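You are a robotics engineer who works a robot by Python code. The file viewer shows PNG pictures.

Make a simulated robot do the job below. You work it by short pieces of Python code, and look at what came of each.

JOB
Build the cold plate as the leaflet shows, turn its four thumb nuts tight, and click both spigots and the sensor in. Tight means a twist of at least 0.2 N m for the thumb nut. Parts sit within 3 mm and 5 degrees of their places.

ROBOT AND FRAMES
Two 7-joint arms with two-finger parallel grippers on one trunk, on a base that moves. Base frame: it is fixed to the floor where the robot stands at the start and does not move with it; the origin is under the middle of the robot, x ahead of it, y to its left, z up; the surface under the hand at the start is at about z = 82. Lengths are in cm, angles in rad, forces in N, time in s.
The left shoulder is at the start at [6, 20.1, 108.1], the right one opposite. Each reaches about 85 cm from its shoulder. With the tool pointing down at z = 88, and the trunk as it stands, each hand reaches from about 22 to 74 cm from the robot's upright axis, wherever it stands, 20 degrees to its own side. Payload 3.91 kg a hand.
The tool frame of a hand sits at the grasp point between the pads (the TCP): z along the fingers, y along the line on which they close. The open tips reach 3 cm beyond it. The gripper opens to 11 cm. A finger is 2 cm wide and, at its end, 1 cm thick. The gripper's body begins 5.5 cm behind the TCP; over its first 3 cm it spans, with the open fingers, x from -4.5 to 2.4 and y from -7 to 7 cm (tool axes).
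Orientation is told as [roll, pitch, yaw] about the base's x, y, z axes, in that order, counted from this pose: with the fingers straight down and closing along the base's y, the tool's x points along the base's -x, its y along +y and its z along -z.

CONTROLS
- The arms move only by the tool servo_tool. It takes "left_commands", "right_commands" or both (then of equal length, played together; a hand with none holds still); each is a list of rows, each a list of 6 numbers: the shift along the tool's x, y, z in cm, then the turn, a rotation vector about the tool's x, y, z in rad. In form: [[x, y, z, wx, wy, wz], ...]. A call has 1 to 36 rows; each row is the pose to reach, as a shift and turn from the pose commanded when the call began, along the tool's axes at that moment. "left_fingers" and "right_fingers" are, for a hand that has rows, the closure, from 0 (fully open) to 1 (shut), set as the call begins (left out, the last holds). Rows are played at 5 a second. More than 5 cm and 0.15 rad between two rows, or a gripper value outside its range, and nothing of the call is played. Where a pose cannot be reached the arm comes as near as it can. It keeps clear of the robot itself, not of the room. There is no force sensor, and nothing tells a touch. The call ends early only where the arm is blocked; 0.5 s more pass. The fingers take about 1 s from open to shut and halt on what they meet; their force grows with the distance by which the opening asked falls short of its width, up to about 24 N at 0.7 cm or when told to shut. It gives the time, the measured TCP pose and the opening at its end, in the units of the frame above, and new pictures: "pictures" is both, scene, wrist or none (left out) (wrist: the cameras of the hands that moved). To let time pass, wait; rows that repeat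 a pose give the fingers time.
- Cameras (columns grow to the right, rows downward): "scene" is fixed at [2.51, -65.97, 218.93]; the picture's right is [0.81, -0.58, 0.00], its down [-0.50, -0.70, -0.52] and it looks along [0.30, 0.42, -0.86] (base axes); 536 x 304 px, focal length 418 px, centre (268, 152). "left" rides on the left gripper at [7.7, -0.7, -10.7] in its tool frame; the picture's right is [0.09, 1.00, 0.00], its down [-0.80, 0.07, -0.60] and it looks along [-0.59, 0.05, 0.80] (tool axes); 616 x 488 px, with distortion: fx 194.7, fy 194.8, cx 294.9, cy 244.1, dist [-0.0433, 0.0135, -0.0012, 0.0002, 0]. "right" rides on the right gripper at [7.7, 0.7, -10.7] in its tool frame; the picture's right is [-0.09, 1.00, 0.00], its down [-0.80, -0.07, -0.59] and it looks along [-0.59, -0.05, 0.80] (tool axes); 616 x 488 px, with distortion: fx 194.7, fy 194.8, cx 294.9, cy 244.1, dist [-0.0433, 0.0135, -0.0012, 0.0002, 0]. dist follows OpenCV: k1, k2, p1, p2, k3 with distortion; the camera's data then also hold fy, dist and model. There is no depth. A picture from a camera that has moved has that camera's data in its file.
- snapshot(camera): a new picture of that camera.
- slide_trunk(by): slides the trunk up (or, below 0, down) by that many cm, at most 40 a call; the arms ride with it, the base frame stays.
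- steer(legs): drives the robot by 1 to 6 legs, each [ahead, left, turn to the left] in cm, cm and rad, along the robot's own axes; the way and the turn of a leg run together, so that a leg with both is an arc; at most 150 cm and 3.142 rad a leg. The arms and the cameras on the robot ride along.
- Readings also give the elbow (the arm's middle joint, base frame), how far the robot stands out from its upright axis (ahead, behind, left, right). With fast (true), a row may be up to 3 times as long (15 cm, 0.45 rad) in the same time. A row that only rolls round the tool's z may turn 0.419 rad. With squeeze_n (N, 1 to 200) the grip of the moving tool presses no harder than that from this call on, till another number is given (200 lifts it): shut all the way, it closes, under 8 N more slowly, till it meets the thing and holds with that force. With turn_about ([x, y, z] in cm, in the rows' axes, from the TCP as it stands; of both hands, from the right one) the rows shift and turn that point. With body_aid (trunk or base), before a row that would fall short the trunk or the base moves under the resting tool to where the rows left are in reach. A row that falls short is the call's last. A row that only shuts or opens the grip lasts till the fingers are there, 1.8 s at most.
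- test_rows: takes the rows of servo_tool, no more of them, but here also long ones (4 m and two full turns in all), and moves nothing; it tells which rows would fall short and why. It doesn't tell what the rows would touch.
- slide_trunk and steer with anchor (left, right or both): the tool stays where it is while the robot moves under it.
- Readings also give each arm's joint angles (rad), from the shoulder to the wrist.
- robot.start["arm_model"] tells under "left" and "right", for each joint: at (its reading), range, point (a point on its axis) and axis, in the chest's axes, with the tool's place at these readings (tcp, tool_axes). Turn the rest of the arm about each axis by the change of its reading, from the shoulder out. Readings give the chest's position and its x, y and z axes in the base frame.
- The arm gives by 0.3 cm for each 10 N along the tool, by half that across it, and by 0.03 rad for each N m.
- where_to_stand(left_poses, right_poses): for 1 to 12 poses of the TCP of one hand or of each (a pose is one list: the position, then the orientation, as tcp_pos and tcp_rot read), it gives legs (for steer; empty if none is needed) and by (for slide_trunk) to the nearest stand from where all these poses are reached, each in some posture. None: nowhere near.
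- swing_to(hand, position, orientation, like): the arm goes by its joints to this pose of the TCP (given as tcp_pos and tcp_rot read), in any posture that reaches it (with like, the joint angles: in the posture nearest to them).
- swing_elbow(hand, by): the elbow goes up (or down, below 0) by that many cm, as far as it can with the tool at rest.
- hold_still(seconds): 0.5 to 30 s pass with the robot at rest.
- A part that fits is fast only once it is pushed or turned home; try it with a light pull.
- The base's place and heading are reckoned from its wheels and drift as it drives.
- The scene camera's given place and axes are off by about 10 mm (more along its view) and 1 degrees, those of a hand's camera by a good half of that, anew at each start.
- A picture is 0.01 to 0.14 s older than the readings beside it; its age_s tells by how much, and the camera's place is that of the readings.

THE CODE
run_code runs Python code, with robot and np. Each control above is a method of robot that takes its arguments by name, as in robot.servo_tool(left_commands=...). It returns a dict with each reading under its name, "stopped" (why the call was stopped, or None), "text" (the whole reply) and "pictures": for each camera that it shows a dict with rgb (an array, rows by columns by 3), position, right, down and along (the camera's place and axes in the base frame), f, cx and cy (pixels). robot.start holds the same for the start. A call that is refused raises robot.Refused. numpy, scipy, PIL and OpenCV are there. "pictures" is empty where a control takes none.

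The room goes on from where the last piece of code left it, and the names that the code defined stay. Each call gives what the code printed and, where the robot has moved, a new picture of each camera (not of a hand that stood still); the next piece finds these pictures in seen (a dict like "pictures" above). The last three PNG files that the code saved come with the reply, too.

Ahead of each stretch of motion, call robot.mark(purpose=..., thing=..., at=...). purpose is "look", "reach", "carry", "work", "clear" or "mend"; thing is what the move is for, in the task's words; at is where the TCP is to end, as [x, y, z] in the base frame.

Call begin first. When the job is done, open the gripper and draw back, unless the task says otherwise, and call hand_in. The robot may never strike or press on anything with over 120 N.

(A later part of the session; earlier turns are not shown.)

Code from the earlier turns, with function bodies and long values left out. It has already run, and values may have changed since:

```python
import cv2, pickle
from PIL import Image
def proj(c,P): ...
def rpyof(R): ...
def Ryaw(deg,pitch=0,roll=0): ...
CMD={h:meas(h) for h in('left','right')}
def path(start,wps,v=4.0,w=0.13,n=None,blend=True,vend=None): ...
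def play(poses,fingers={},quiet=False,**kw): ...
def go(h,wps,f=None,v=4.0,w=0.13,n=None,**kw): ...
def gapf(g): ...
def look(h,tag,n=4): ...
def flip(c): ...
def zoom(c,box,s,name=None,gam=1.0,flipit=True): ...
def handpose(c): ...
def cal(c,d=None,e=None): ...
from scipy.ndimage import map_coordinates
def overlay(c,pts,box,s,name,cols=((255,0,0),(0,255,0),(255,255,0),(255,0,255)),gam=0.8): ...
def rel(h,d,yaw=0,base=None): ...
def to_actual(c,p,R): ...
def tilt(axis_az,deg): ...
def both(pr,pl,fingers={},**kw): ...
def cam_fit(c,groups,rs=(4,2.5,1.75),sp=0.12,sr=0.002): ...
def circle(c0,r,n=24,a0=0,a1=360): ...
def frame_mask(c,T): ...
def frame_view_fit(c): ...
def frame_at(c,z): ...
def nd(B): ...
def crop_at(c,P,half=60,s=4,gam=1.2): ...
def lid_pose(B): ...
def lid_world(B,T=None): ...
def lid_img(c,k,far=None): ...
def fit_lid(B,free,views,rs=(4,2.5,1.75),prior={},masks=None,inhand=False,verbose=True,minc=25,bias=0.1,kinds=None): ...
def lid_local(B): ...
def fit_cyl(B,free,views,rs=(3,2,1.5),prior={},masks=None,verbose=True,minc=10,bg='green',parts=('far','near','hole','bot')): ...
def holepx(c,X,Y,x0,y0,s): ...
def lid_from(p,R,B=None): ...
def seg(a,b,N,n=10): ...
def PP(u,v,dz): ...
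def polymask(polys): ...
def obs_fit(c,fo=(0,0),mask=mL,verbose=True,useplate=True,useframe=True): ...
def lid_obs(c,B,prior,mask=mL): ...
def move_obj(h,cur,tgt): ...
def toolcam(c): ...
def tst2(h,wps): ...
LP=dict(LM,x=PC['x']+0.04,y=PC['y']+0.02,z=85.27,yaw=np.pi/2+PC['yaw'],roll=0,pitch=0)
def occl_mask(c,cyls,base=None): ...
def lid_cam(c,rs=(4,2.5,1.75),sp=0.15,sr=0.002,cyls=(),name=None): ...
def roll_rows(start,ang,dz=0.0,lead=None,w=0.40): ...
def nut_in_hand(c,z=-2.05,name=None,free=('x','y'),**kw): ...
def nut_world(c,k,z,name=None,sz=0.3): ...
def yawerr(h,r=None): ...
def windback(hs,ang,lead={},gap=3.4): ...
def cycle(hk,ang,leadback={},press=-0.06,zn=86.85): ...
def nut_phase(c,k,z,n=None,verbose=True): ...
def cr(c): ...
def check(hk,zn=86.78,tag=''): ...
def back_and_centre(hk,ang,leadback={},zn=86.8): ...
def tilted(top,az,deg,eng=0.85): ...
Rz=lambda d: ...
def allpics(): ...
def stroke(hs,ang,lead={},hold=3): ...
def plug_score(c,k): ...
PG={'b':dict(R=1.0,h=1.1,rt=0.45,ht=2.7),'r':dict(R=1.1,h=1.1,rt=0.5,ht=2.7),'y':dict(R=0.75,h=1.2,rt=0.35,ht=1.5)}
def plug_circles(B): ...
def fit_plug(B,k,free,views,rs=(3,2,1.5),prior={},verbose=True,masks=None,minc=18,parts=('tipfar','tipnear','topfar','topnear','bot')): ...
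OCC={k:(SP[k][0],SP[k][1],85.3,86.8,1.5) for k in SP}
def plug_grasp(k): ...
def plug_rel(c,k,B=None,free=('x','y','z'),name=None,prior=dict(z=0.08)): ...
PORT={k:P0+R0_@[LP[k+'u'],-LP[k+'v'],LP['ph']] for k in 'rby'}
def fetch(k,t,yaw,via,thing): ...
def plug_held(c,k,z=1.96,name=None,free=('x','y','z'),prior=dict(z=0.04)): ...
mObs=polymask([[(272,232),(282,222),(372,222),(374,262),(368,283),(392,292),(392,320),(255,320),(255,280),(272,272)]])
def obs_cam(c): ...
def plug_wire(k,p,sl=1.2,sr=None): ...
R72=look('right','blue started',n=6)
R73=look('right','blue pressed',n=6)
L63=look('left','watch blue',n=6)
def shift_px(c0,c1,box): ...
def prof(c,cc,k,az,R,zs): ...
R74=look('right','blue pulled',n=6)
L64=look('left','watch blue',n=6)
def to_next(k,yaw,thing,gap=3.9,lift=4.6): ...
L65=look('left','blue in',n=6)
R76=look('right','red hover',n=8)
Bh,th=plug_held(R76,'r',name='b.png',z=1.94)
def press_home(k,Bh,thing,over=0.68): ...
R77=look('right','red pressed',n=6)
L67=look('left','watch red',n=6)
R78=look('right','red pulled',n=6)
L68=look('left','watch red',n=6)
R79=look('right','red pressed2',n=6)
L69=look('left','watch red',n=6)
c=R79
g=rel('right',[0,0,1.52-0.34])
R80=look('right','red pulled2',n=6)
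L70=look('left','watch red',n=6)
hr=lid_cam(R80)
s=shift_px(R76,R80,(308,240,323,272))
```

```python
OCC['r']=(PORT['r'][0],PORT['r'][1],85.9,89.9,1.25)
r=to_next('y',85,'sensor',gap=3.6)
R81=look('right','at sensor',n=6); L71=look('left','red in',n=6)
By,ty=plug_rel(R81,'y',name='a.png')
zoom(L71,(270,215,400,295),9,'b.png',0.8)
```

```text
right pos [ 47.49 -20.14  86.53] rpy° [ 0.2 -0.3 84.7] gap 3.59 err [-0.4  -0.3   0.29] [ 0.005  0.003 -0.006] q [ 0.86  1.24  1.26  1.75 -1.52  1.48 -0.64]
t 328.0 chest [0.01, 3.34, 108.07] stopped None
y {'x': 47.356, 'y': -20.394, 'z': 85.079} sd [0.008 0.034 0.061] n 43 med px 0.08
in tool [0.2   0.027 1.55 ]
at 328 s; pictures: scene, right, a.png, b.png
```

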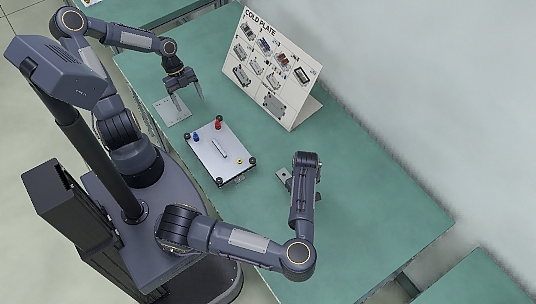

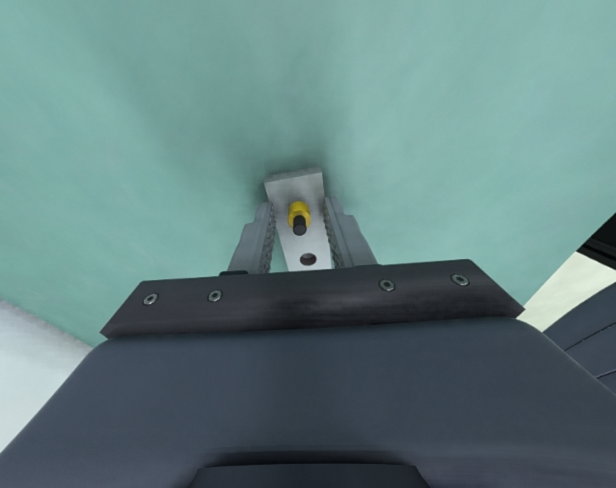

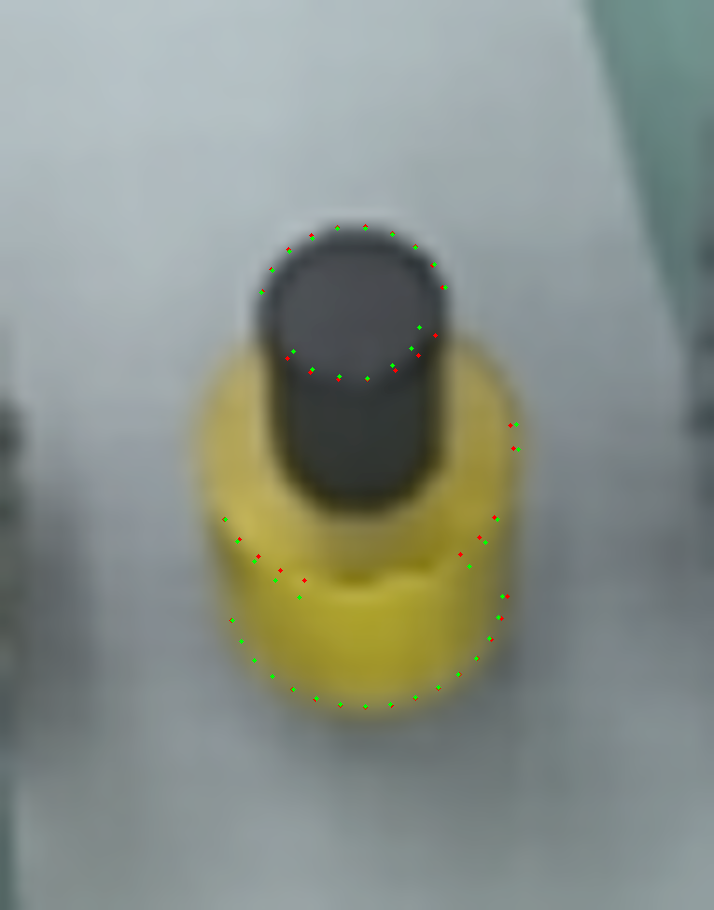

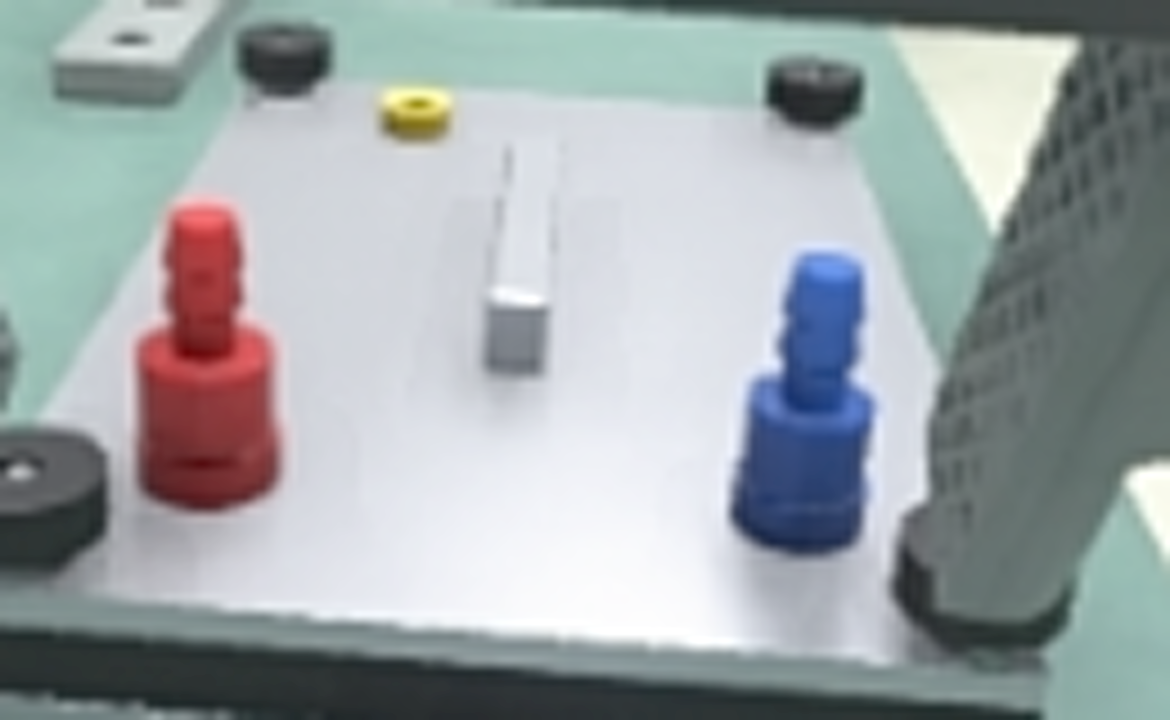

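```python
def obs_cam2(c):
    m=occl_mask(dict(c,nomask=True),list(OCC.values()),mObs); gs=[]
    for k,X,N,T in lid_world(LP):
        if k=='out': gs.append((X,N,T,lid_img(c,k),15,m,0.3))
    for k in 'rb':
        X,N,T=circle(PORT[k]-[0,0,0.69],LP[k+'o'],16,20,160); gs.append((X,N,T,c['rgb'].astype(float)[...,1],25,np.ones_like(m),0.3))
    return cam_fit(c,gs,rs=(3,2,1.5))
obs_cam2(L71); L71['nomask']=True
for k in 'rb': fit_plug(dict(PG[k],x=PORT[k][0],y=PORT[k][1],z=87.4),k,['x','y','z'],[L71],prior=dict(x=0.01,y=0.01,z=0.3),parts=('tipfar','tipnear','topfar','topnear'))
L71.pop('nomask')
PG['y'].update(z=84.81)
By,ty=plug_rel(R81,'y',free=('x','y','R','rt','ht','h'),name='a.png',prior=dict(ht=0.1,h=0.1))
```

```text
n [49, 16, 16] med 0.39 hand [33.5   32.29  94.448] [  0.14 -30.19 -90.09] raw [33.53 32.15 94.51] [  0.16 -30.14 -90.09]
r {'x': 38.273, 'y': 20.125, 'z': 87.557} sd [0.009 0.01  0.014] n 34 med px 0.16
b {'x': 28.635, 'y': 20.104, 'z': 87.445} sd [0.01  0.01  0.013] n 32 med px 0.10
y {'x': 47.359, 'y': -20.436, 'R': 0.703, 'rt': 0.384, 'ht': 1.67, 'h': 1.03} sd [0.008 0.028 0.022 0.008 0.045 0.033] n 45 med px 0.11
in tool [0.242 0.019 1.818]
at 328 s; pictures: a.png
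```

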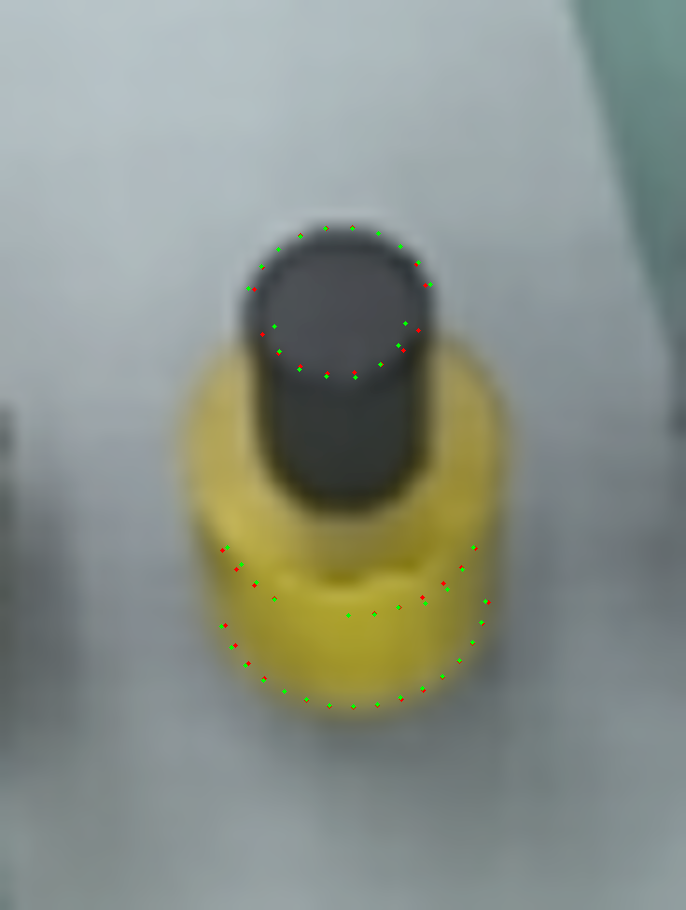

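```python
L71b=look('left','red in',n=16); L71b['e']=L71['e']
for k_ in('position','right','down','along'): L71b[k_]=L71[k_]
c71=cal(L71b,None,L71b['e'])
print('red held->released',shift_px(L70,L71b,(284,250,292,272)),'top',shift_px(L70,L71b,(286,235,293,250)),'ref blue',shift_px(L70,L71b,(352,240,372,278)),'ref nut',shift_px(L70,L71b,(272,260,283,280)))
Y=L71b['rgb'].astype(float)@[.299,.587,.114]
W=1100;H=500; im=np.full((H,W,3),255,np.uint8); zs=np.arange(-1.2,4.8,0.02)
for k,col in(('r',(255,0,0)),('b',(0,0,255))):
    d=(c71['position']-PORT[k])*[1,1,0]; d/=np.linalg.norm(d); t=np.cross([0,0,1],d); p=0
    for o in(-0.2,0,0.2):
        uv=proj(c71,PORT[k]+d*PG[k]['R']*(zs<2)[:,None]+o*t+np.outer(zs,[0,0,1])); p=p+map_coordinates(Y,[uv[:,1],uv[:,0]],order=3)/3
    cv2.polylines(im,[np.stack([(zs+1.2)/6*W,H-p*2.2],1).astype(np.int32)],False,col,2)
    g=np.gradient(p,zs); 
    for lo,hi,sg in((-1.1,-0.3,-1),(1.1,1.9,1),(3.7,4.5,1)):
        s=(zs>lo)&(zs<hi); w=np.clip(sg*g[s]-0.5*(sg*g[s]).max(),0,None); print(k,(lo,hi),round((w*zs[s]).sum()/w.sum(),3))
for z in np.arange(-1,4.8,0.5): cv2.line(im,(int((z+1.2)/6*W),0),(int((z+1.2)/6*W),H),(180,180,180),1); cv2.putText(im,'%.1f'%z,(int((z+1.2)/6*W)+2,15),0,0.5,(0,0,0),1)
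Image.fromarray(im).save('a.png')
Image.fromarray(np.hstack([zoom(L70,(278,230,308,280),16,None,0.6),zoom(L71b,(278,230,308,280),16,None,0.6),zoom(L71b,(345,235,375,285),16,None,0.6)])).save('b.png')
```

```text
red held->released [1.78 1.33] top [ 2.55 -0.7 ] ref blue [-0.03  0.34] ref nut [-0.36  0.68]
r (-1.1, -0.3) -0.757
r (1.1, 1.9) 1.61
r (3.7, 4.5) 4.014
b (-1.1, -0.3) -0.723
b (1.1, 1.9) 1.529
b (3.7, 4.5) 4.027
at 328 s; pictures: a.png, b.png
```

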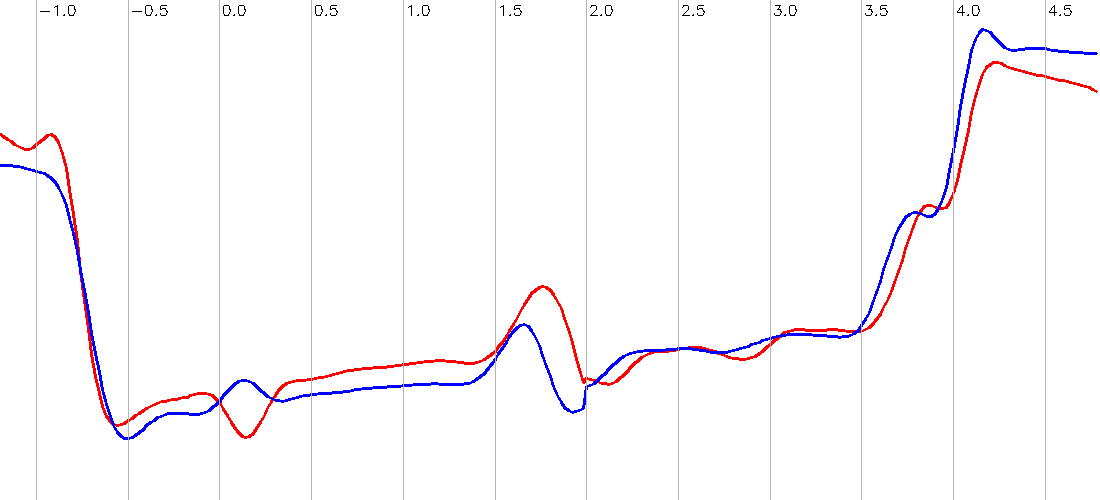

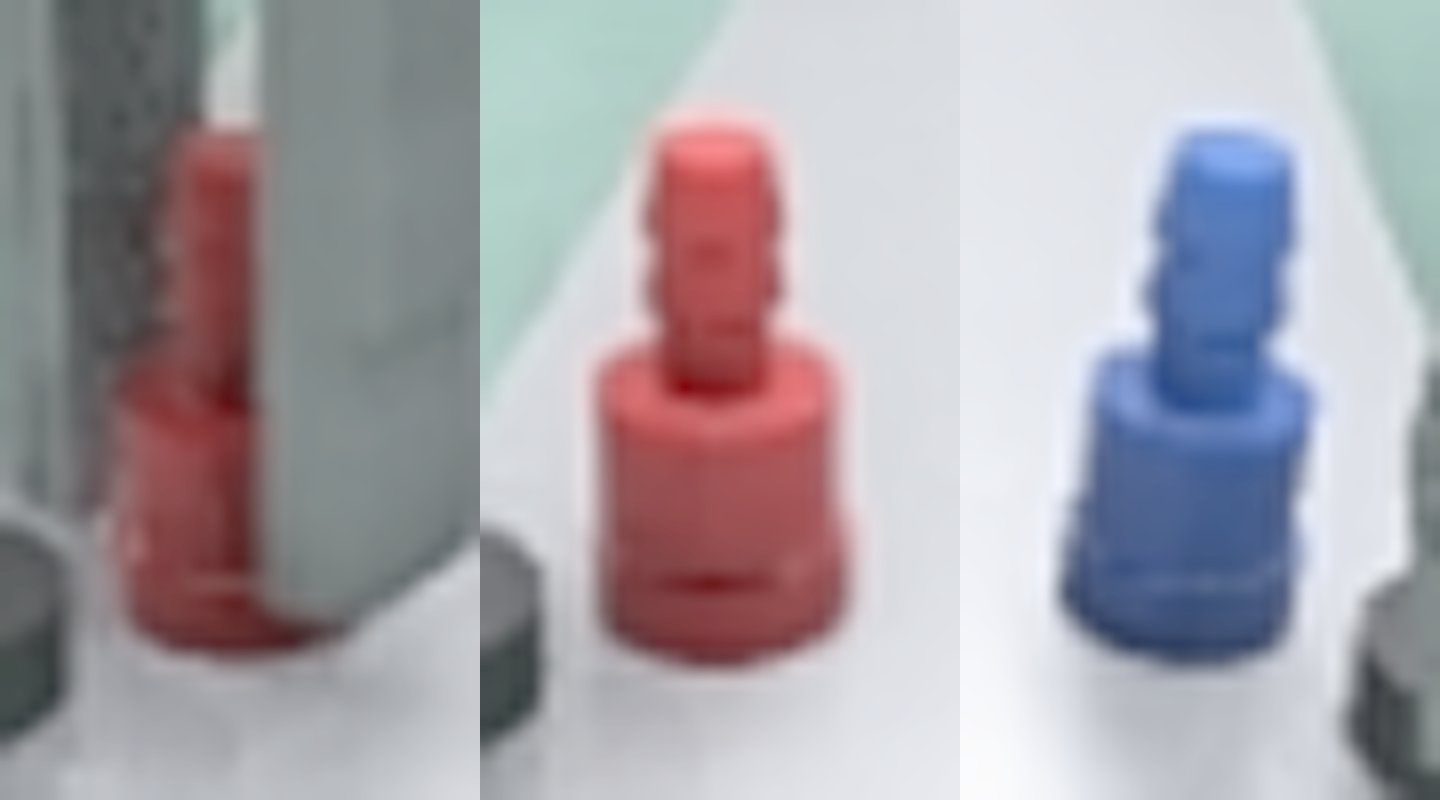

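```python
def vedge(c,xs,y0,y1,sg):
    Yf=flip(c).astype(float)@[.299,.587,.114]; ys=np.arange(y0,y1,0.05); p=np.mean([map_coordinates(Yf,[ys,0*ys+x],order=3) for x in xs],0); g=sg*np.gradient(p,ys)
    i=np.argmax(g); w=np.clip(g-0.5*g[i],0,None)*(abs(ys-ys[i])<1.2); return (w*ys).sum()/w.sum()
for n,c in(('press1',L67),('pull1',L68),('press2',L69),('pull2',L70),('free',L71),('free b',L71b)):
    t=vedge(c,[291.5,292.5],233,241,-1); b=vedge(c,[290.5,291.5,292.5],268,274,1); tb_=vedge(c,[360.5,361.5,362.5],240,246,-1); bb=vedge(c,[358,359,360],273,279,1)
    print(n,'red len px %.2f'%(b-t),'(%.2f %.2f)'%(t,b),'blue len px %.2f'%(bb-tb_),'(%.2f %.2f)'%(tb_,bb))
for n,c in(('press',L63),('pull',L64),('free',L65)):
    tb_=vedge(c,[361,362],240,246,-1); bb=vedge(c,[360,361],273,279,1); print(n,'blue len px %.2f'%(bb-tb_),'(%.2f %.2f)'%(tb_,bb))
for k in 'rb':
    d=(c71['position']-PORT[k])*[1,1,0]; d/=np.linalg.norm(d)
    for z in(87.36,87.46): print(k,z,np.round((proj(c71,np.r_[PORT[k][:2],z+2.34]-d*0.5)-proj(c71,PORT[k]+d*LP[k+'o']-[0,0,0.69]))[1],2))
```

```text
press1 red len px 33.76 (237.54 271.30) blue len px 33.24 (242.45 275.69)
pull1 red len px 35.84 (235.47 271.32) blue len px 33.66 (242.48 276.14)
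press2 red len px 33.27 (237.53 270.80) blue len px 33.20 (242.38 275.58)
pull2 red len px 33.32 (237.53 270.84) blue len px 33.21 (242.44 275.64)
free red len px 34.03 (237.43 271.45) blue len px 33.88 (242.52 276.40)
free b red len px 34.03 (237.43 271.45) blue len px 33.88 (242.52 276.40)
press blue len px 33.84 (242.53 276.37)
pull blue len px 33.19 (242.39 275.58)
free blue len px 33.88 (242.49 276.37)
r 87.36 33.14
r 87.46 33.79
b 87.36 33.07
b 87.46 33.73
at 328 s; pictures: none, as the robot has not moved
```

```python
R81['nomask']=True
By=fit_plug(dict(PG['y'],x=47.36,y=-20.25),'y',['x','y','R','rt'],[R81],parts=('tipfar','tipnear','topfar','bot')); R81.pop('nomask')
h_=handpose(R81); ty=h_[1].T@(np.array([By['x'],By['y'],By['z']])-h_[0]); print(ty); PG['y'].update(R=By['R'],rt=By['rt'])
assert abs(ty[0])<0.25 and abs(ty[1])<0.15
r=fetch('y',ty,90,[],'sensor')
R82=look('right','sensor hover',n=8); L72=look('left','watch sensor',n=8)
hr=lid_cam(R82,name='a.png'); p=hr[0]+hr[1]@[0,0,1.94]
R82['nomask']=True; Bh=fit_plug(dict(PG['y'],x=p[0],y=p[1],z=p[2]),'y',['x','y'],[R82],parts=('tipfar','tipnear','topfar','bot')); R82.pop('nomask')
th=hr[1].T@(np.array([Bh['x'],Bh['y'],Bh['z']])-hr[0]); print(th,PORT['y'])
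cc=cal(R82,None,R82['e']); overlay(R82,[Bh['_dbg'][0][0],Bh['_dbg'][0][1],proj(cc,np.r_[circle(PORT['y'],0.418,12)[0],circle(PORT['y'],0.867,16)[0]])],(297,245,337,310),15,'b.png')
zoom(L72,(295,205,335,240),24,'c.png',0.7)
```

```text
y {'x': 47.377, 'y': -20.208, 'R': 0.785, 'rt': 0.397} sd [0.008 0.009 0.009 0.008] n 37 med px 0.09
[0.01371832 0.02139554 1.81921404]
right pos [36.52  2.36 91.23] rpy° [ 0.6 -0.3 89.9] gap 1.48 err [-0.48 -0.36  0.34] [ 0.005  0.011 -0.002] q [ 0.29  1.29  1.24  1.95 -1.4   1.51  0.01]
t 332.5 chest [0.1, 3.28, 107.91] stopped None
n [28, 0, 0, 0, 0, 0, 0, 10, 3, 8] med 0.57 hand [36.655  2.347 91.364] [ 0.69 -0.39 89.84] raw [36.71  2.39 91.44] [ 0.61 -0.39 89.88]
y {'x': 36.642, 'y': 2.322} sd [0.009 0.008] n 29 med px 0.10
[ 0.03812236 -0.01072025  1.93961068] [36.69799904  2.45157565 85.96      ]
at 333 s; pictures: scene, right, a.png, b.png, c.png
```

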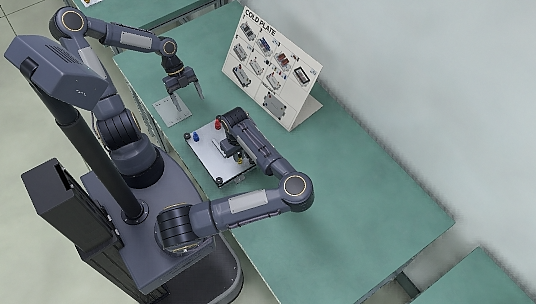

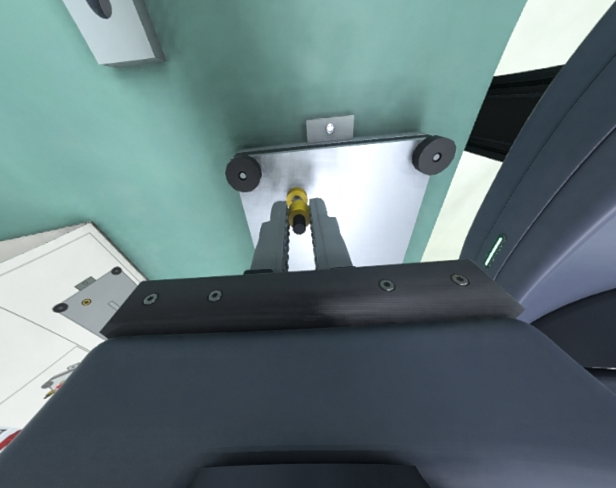

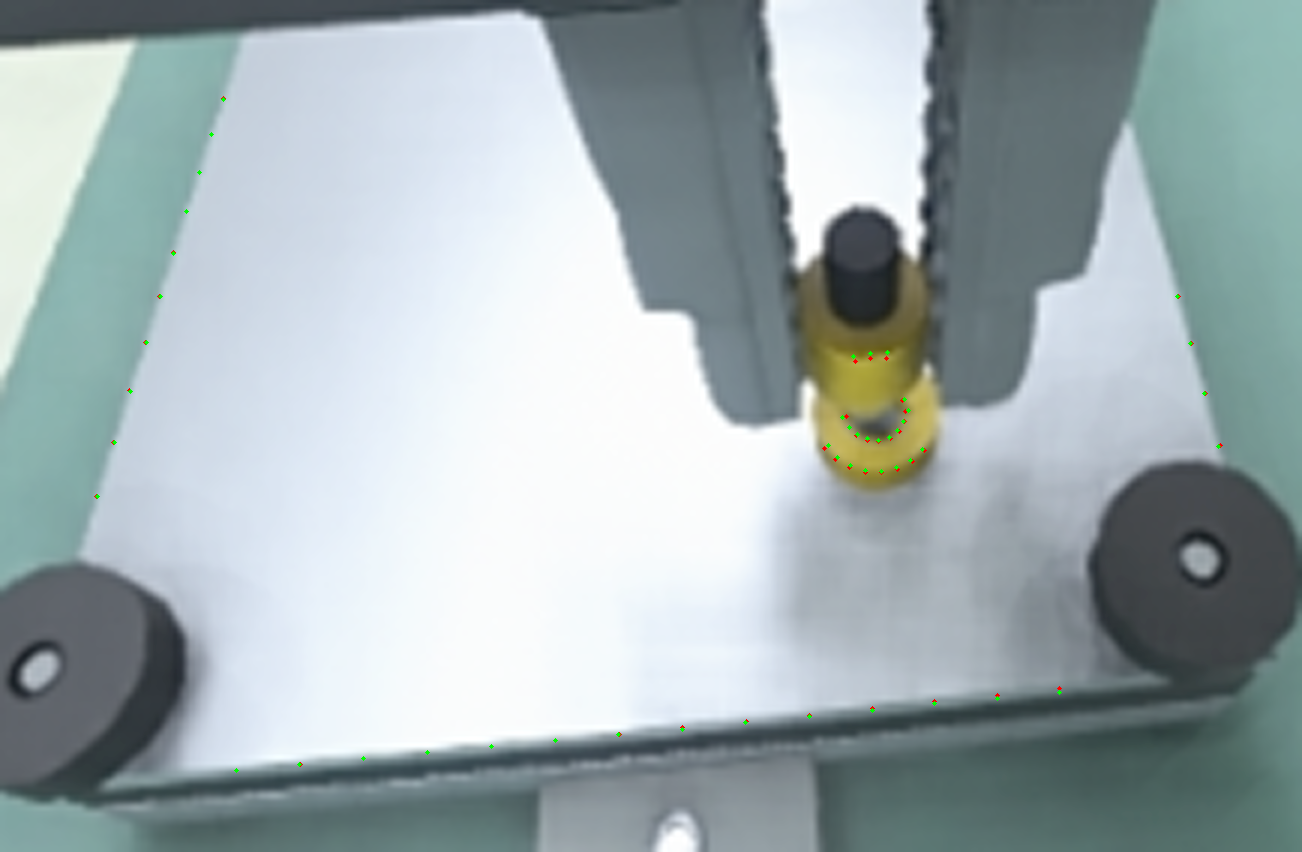

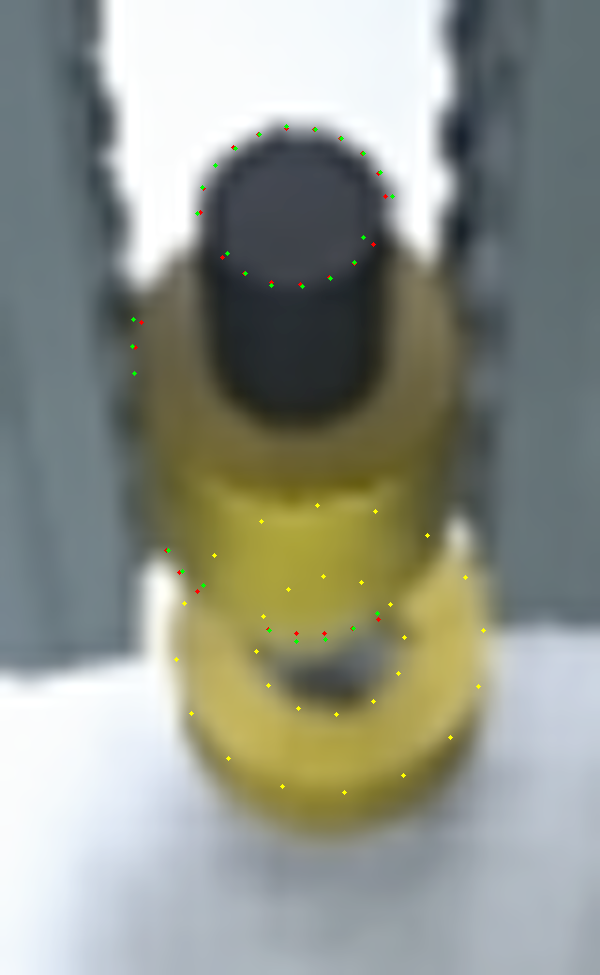

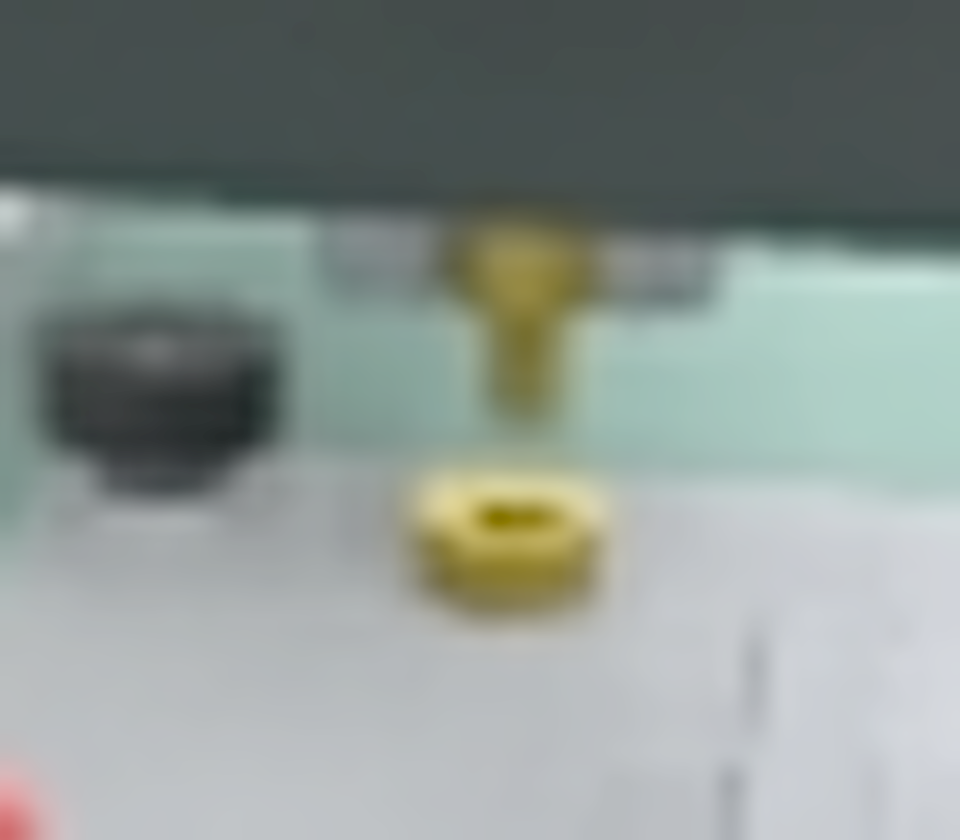

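```python
Rg=handpose(R81)[1]; Rt=Rz(89.85-np.degrees(rpyof(Rg)[2]))@Rg
gh=to_actual(R82,np.r_[PORT['y'][:2]+[0.01,0],Bh['z']]-Rt@th,Rt); dz=Bh['z']-87.41
ps=path(CMD['right'],[(gh[0]+[0,0,-0.45],gh[1]),(gh[0]+[0,0,-dz-0.95],gh[1])],v=[0.25,0.3],n=11)
robot.mark(purpose='work',thing='sensor',at=ps[-1][0].tolist()); r=play({'right':ps})
R83=look('right','sensor pressed',n=6); L73=look('left','watch sensor',n=8)
hr=lid_cam(R83,cyls=[(PORT['y'][0],PORT['y'][1],85.9,88.8,1.0)]); s=shift_px(R82,R83,(310,251,323,277)); print('slip px',s,'collar top',hr[0][2]-th[2]-s[1]/7.4,'free err',R82['hp'][0][2]-R82['cmd'][0][2],'now',hr[0][2]-CMD['right'][0][2])
Image.fromarray(np.hstack([zoom(L73,(295,205,335,240),20,None,0.7),zoom(R83,(293,244,338,294),14,None,0.7)])).save('a.png')
```

```text
right pos [36.66  2.55 89.23] rpy° [-0.3  0.1 89.9] gap 1.52 err [-0.39 -0.31  1.3 ] [ 0.002  0.001 -0.002] q [ 0.29  1.33  1.2   1.96 -1.47  1.48  0.03]
t 334.8 chest [-0.04, 3.25, 108.0] stopped None
n [25, 0, 0, 0, 0, 0, 0, 0, 0, 0] med 0.32 hand [36.7    2.548 89.259] [-4.500e-01  1.000e-02  9.001e+01] raw [36.63  2.61 89.29] [-3.800e-01 -3.000e-02  8.989e+01]
slip px [-0.09 -0.67] collar top 87.409527899147 free err 0.47366268087590413 now 1.3324794631987373
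at 335 s; pictures: scene, right, a.png
```

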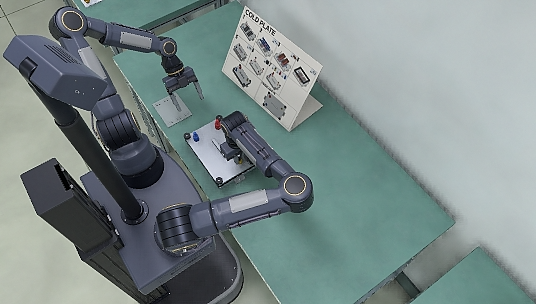

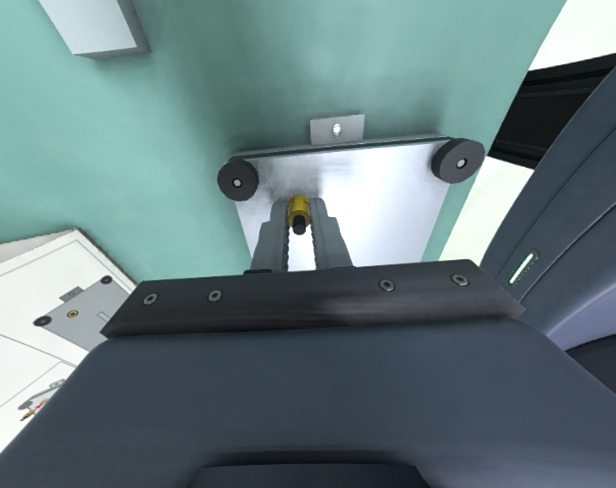

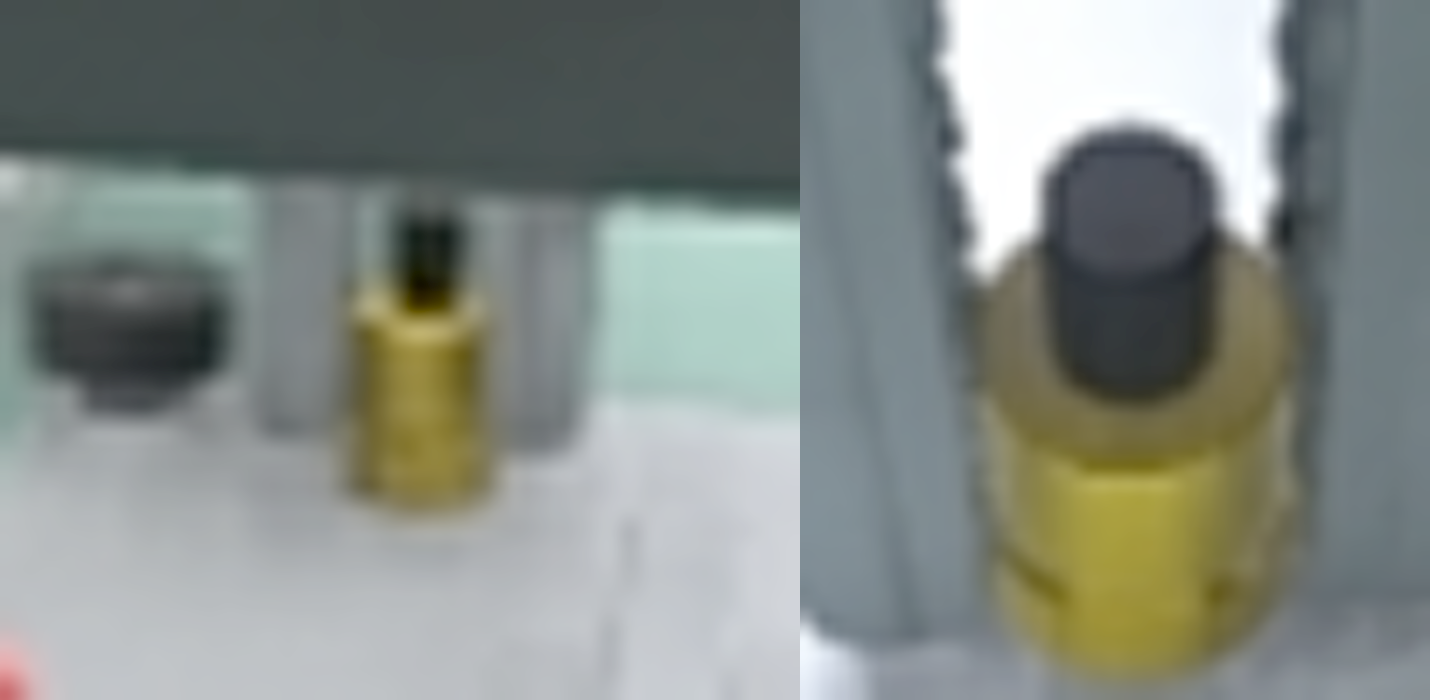

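```python
g=rel('right',[0,0,1.04])
robot.mark(purpose='work',thing='sensor',at=g[0].tolist())
r=go('right',[g],n=4)
R84=look('right','sensor pulled',n=6); L74=look('left','watch sensor',n=8)
hr=lid_cam(R84,cyls=[(PORT['y'][0],PORT['y'][1],85.9,88.8,1.0)]); s=shift_px(R82,R84,(310,251,323,277)); print('slip px',s,'collar top',hr[0][2]-th[2]-s[1]/7.4,'err now',hr[0][2]-CMD['right'][0][2],'lid shift px',shift_px(R83,R84,(360,290,400,320)))
```

```text
right pos [36.68  2.56 89.23] rpy° [-0.1  0.  89.8] gap 1.48 err [-0.37 -0.3   0.26] [ 0.003  0.005 -0.003] q [ 0.29  1.32  1.2   1.96 -1.46  1.48  0.03]
t 335.8 chest [0.04, 3.34, 107.85] stopped None
n [25, 0, 0, 0, 0, 0, 0, 0, 0, 0] med 0.38 hand [36.696  2.554 89.266] [-0.26 -0.11 89.97] raw [36.63  2.67 89.24] [-0.2  -0.14 89.86]
slip px [-0.13 -0.73] collar top 87.4252245175162 err now 0.30006797345983216 lid shift px [ 0.13 -0.22]
at 336 s; pictures: scene
```

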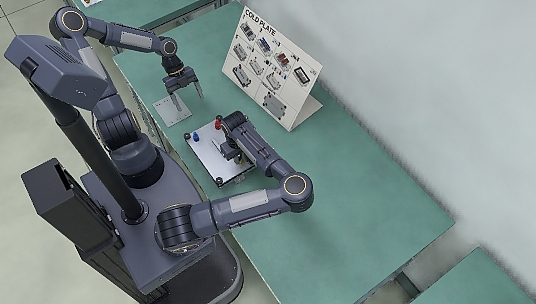

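```python
for n,c in(('L71',L71),('L72',L72),('L73',L73),('L74',L74)):
    t=vedge(c,[291,292,293,294],233,241,-1); b=vedge(c,[291,292,293,294],268,274,1); tb_=vedge(c,[360,361,362,363],240,246,-1); bb=vedge(c,[357.5,358.5,359.5,360.5],273,279,1)
    print(n,'red len px %.2f'%(b-t),'(%.2f %.2f)'%(t,b),'blue len px %.2f'%(bb-tb_),'(%.2f %.2f)'%(tb_,bb))
    obs_cam2(c); c['nomask']=True
    for k in 'rb': fit_plug(dict(PG[k],x=PORT[k][0],y=PORT[k][1],z=87.4),k,['x','y','z'],[c],prior=dict(x=0.01,y=0.01,z=0.3),parts=('tipfar','tipnear','topfar','topnear'))
    c.pop('nomask')
Image.fromarray(np.vstack([np.hstack([zoom(c,box,11,None,0.6) for c in(L71,L72,L73,L74)]) for box in((278,230,308,278),(345,235,375,283))])).save('a.png')
```

```text
L71 red len px 34.01 (237.45 271.46) blue len px 33.86 (242.53 276.38)
n [48, 16, 16] med 0.39 hand [33.501 32.285 94.445] [  0.13 -30.2  -90.09] raw [33.53 32.15 94.51] [  0.16 -30.14 -90.09]
r {'x': 38.273, 'y': 20.125, 'z': 87.556} sd [0.009 0.01  0.014] n 34 med px 0.15
b {'x': 28.634, 'y': 20.104, 'z': 87.442} sd [0.01  0.01  0.013] n 31 med px 0.08
L72 red len px 31.72 (239.59 271.32) blue len px 33.36 (242.48 275.84)
n [48, 16, 16] med 0.38 hand [33.512 32.331 94.408] [  0.15 -30.26 -90.13] raw [33.44 32.14 94.36] [  0.17 -30.22 -90.18]
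r {'x': 38.273, 'y': 20.126, 'z': 87.568} sd [0.009 0.01  0.014] n 39 med px 0.20
b {'x': 28.633, 'y': 20.104, 'z': 87.432} sd [0.01  0.01  0.013] n 31 med px 0.11
L73 red len px 31.69 (239.57 271.26) blue len px 33.19 (242.47 275.66)
n [44, 16, 16] med 0.43 hand [33.462 32.32  94.393] [  0.2  -30.27 -90.16] raw [33.41 32.13 94.36] [  0.2  -30.21 -90.18]
r {'x': 38.274, 'y': 20.126, 'z': 87.561} sd [0.009 0.01  0.014] n 39 med px 0.18
b {'x': 28.631, 'y': 20.104, 'z': 87.426} sd [0.01  0.01  0.013] n 29 med px 0.14
L74 red len px 31.72 (239.58 271.30) blue len px 33.42 (242.48 275.90)
n [42, 16, 16] med 0.41 hand [33.565 32.335 94.403] [  0.14 -30.26 -90.13] raw [33.49 32.12 94.37] [  0.17 -30.22 -90.17]
r {'x': 38.273, 'y': 20.125, 'z': 87.57} sd [0.009 0.01  0.014] n 40 med px 0.22
b {'x': 28.633, 'y': 20.105, 'z': 87.427} sd [0.01  0.01  0.014] n 31 med px 0.13
at 336 s; pictures: a.png
```

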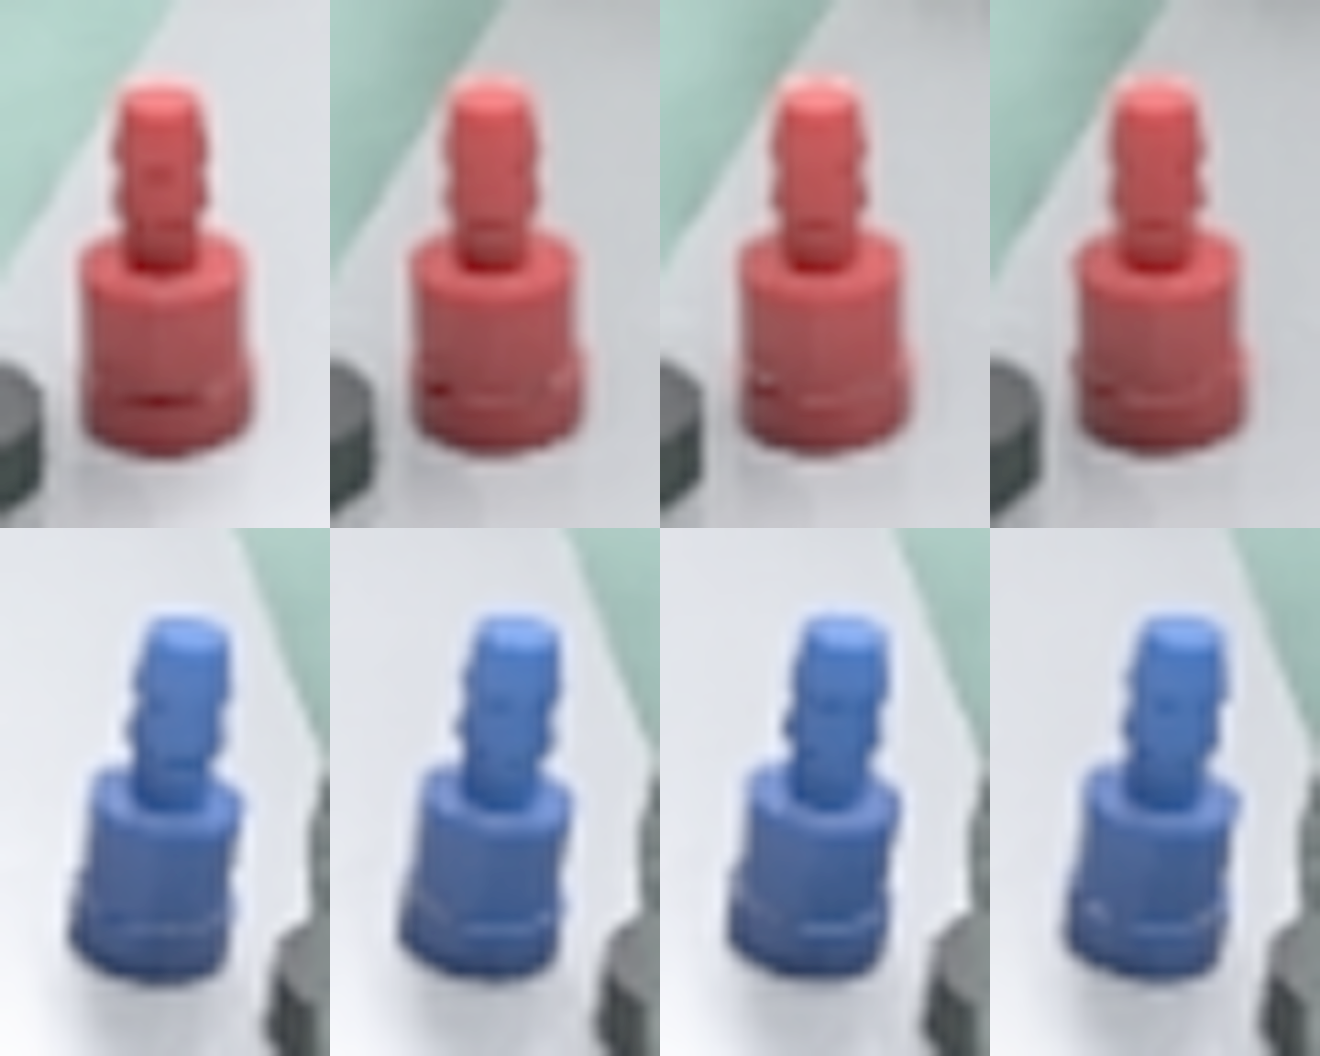

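```python
g0=rel('right',[0,0,-0.2]); p,R=CMD['right']
pr=[g0,g0]+path(g0,[(p+[0,0,3.6],R),(p+[-0.3,-1.2,6],R),(np.array([34.5,-9,101]),tilt(90,22)@Ryaw(90))],v=[1.3,2.2,3])
pl=[CMD['left']]*2+path(CMD['left'],[(np.array([33.6,33.5,101]),tilt(-90,22)@Ryaw(-90))],n=len(pr)-2)
robot.mark(purpose='clear',thing='sensor',at=pr[-1][0].tolist())
r=both(pr,pl,{'right':gapf(4.6)})
R85=look('right','final',n=10); L75=look('left','final',n=10)
zoom(R85,(230,205,410,325),7,'a.png',0.8); zoom(L75,(230,205,410,325),7,'b.png',0.8)
S9=robot.snapshot('scene')['pictures']['scene']; Image.fromarray(cv2.resize(S9['rgb'][70:250,130:380],None,fx=5,fy=5,interpolation=cv2.INTER_CUBIC)).save('c.png')
```

```text
right pos [ 34.01  -9.47 101.28] rpy° [ -0.1 -22.2  89.6] gap 4.58 err [-0.49 -0.47  0.28] [ 0.004 -0.001 -0.007] q [ 0.96  1.18  1.8   2.16 -1.11  1.5  -0.32]
left pos [ 33.49  33.67 101.25] rpy° [  0.1 -22.3 -90. ] gap 8.63 err [-0.11  0.17  0.25] [-0.005 -0.002  0.002] q [ 1.52  0.26  1.25  2.   -0.24  1.08 -1.74]
t 338.8 chest [-0.01, 3.13, 107.99] stopped None
Traceback (most recent call last):
  File "code158", line 9, in <module>
    S9=robot.snapshot('scene')['pictures']['scene']; Image.fromarray(cv2.resize(S9['rgb'][70:250,130:380],None,fx=5,fy=5,interpolation=cv2.INTER_CUBIC)).save('c.png')
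       ~~~~~~~~~~~~~~^^^^^^^^^
TypeError: Robot.__getattr__.<locals>.call() takes 0 positional arguments but 1 was given
at 339 s; pictures: scene, right, left, a.png, b.png
```

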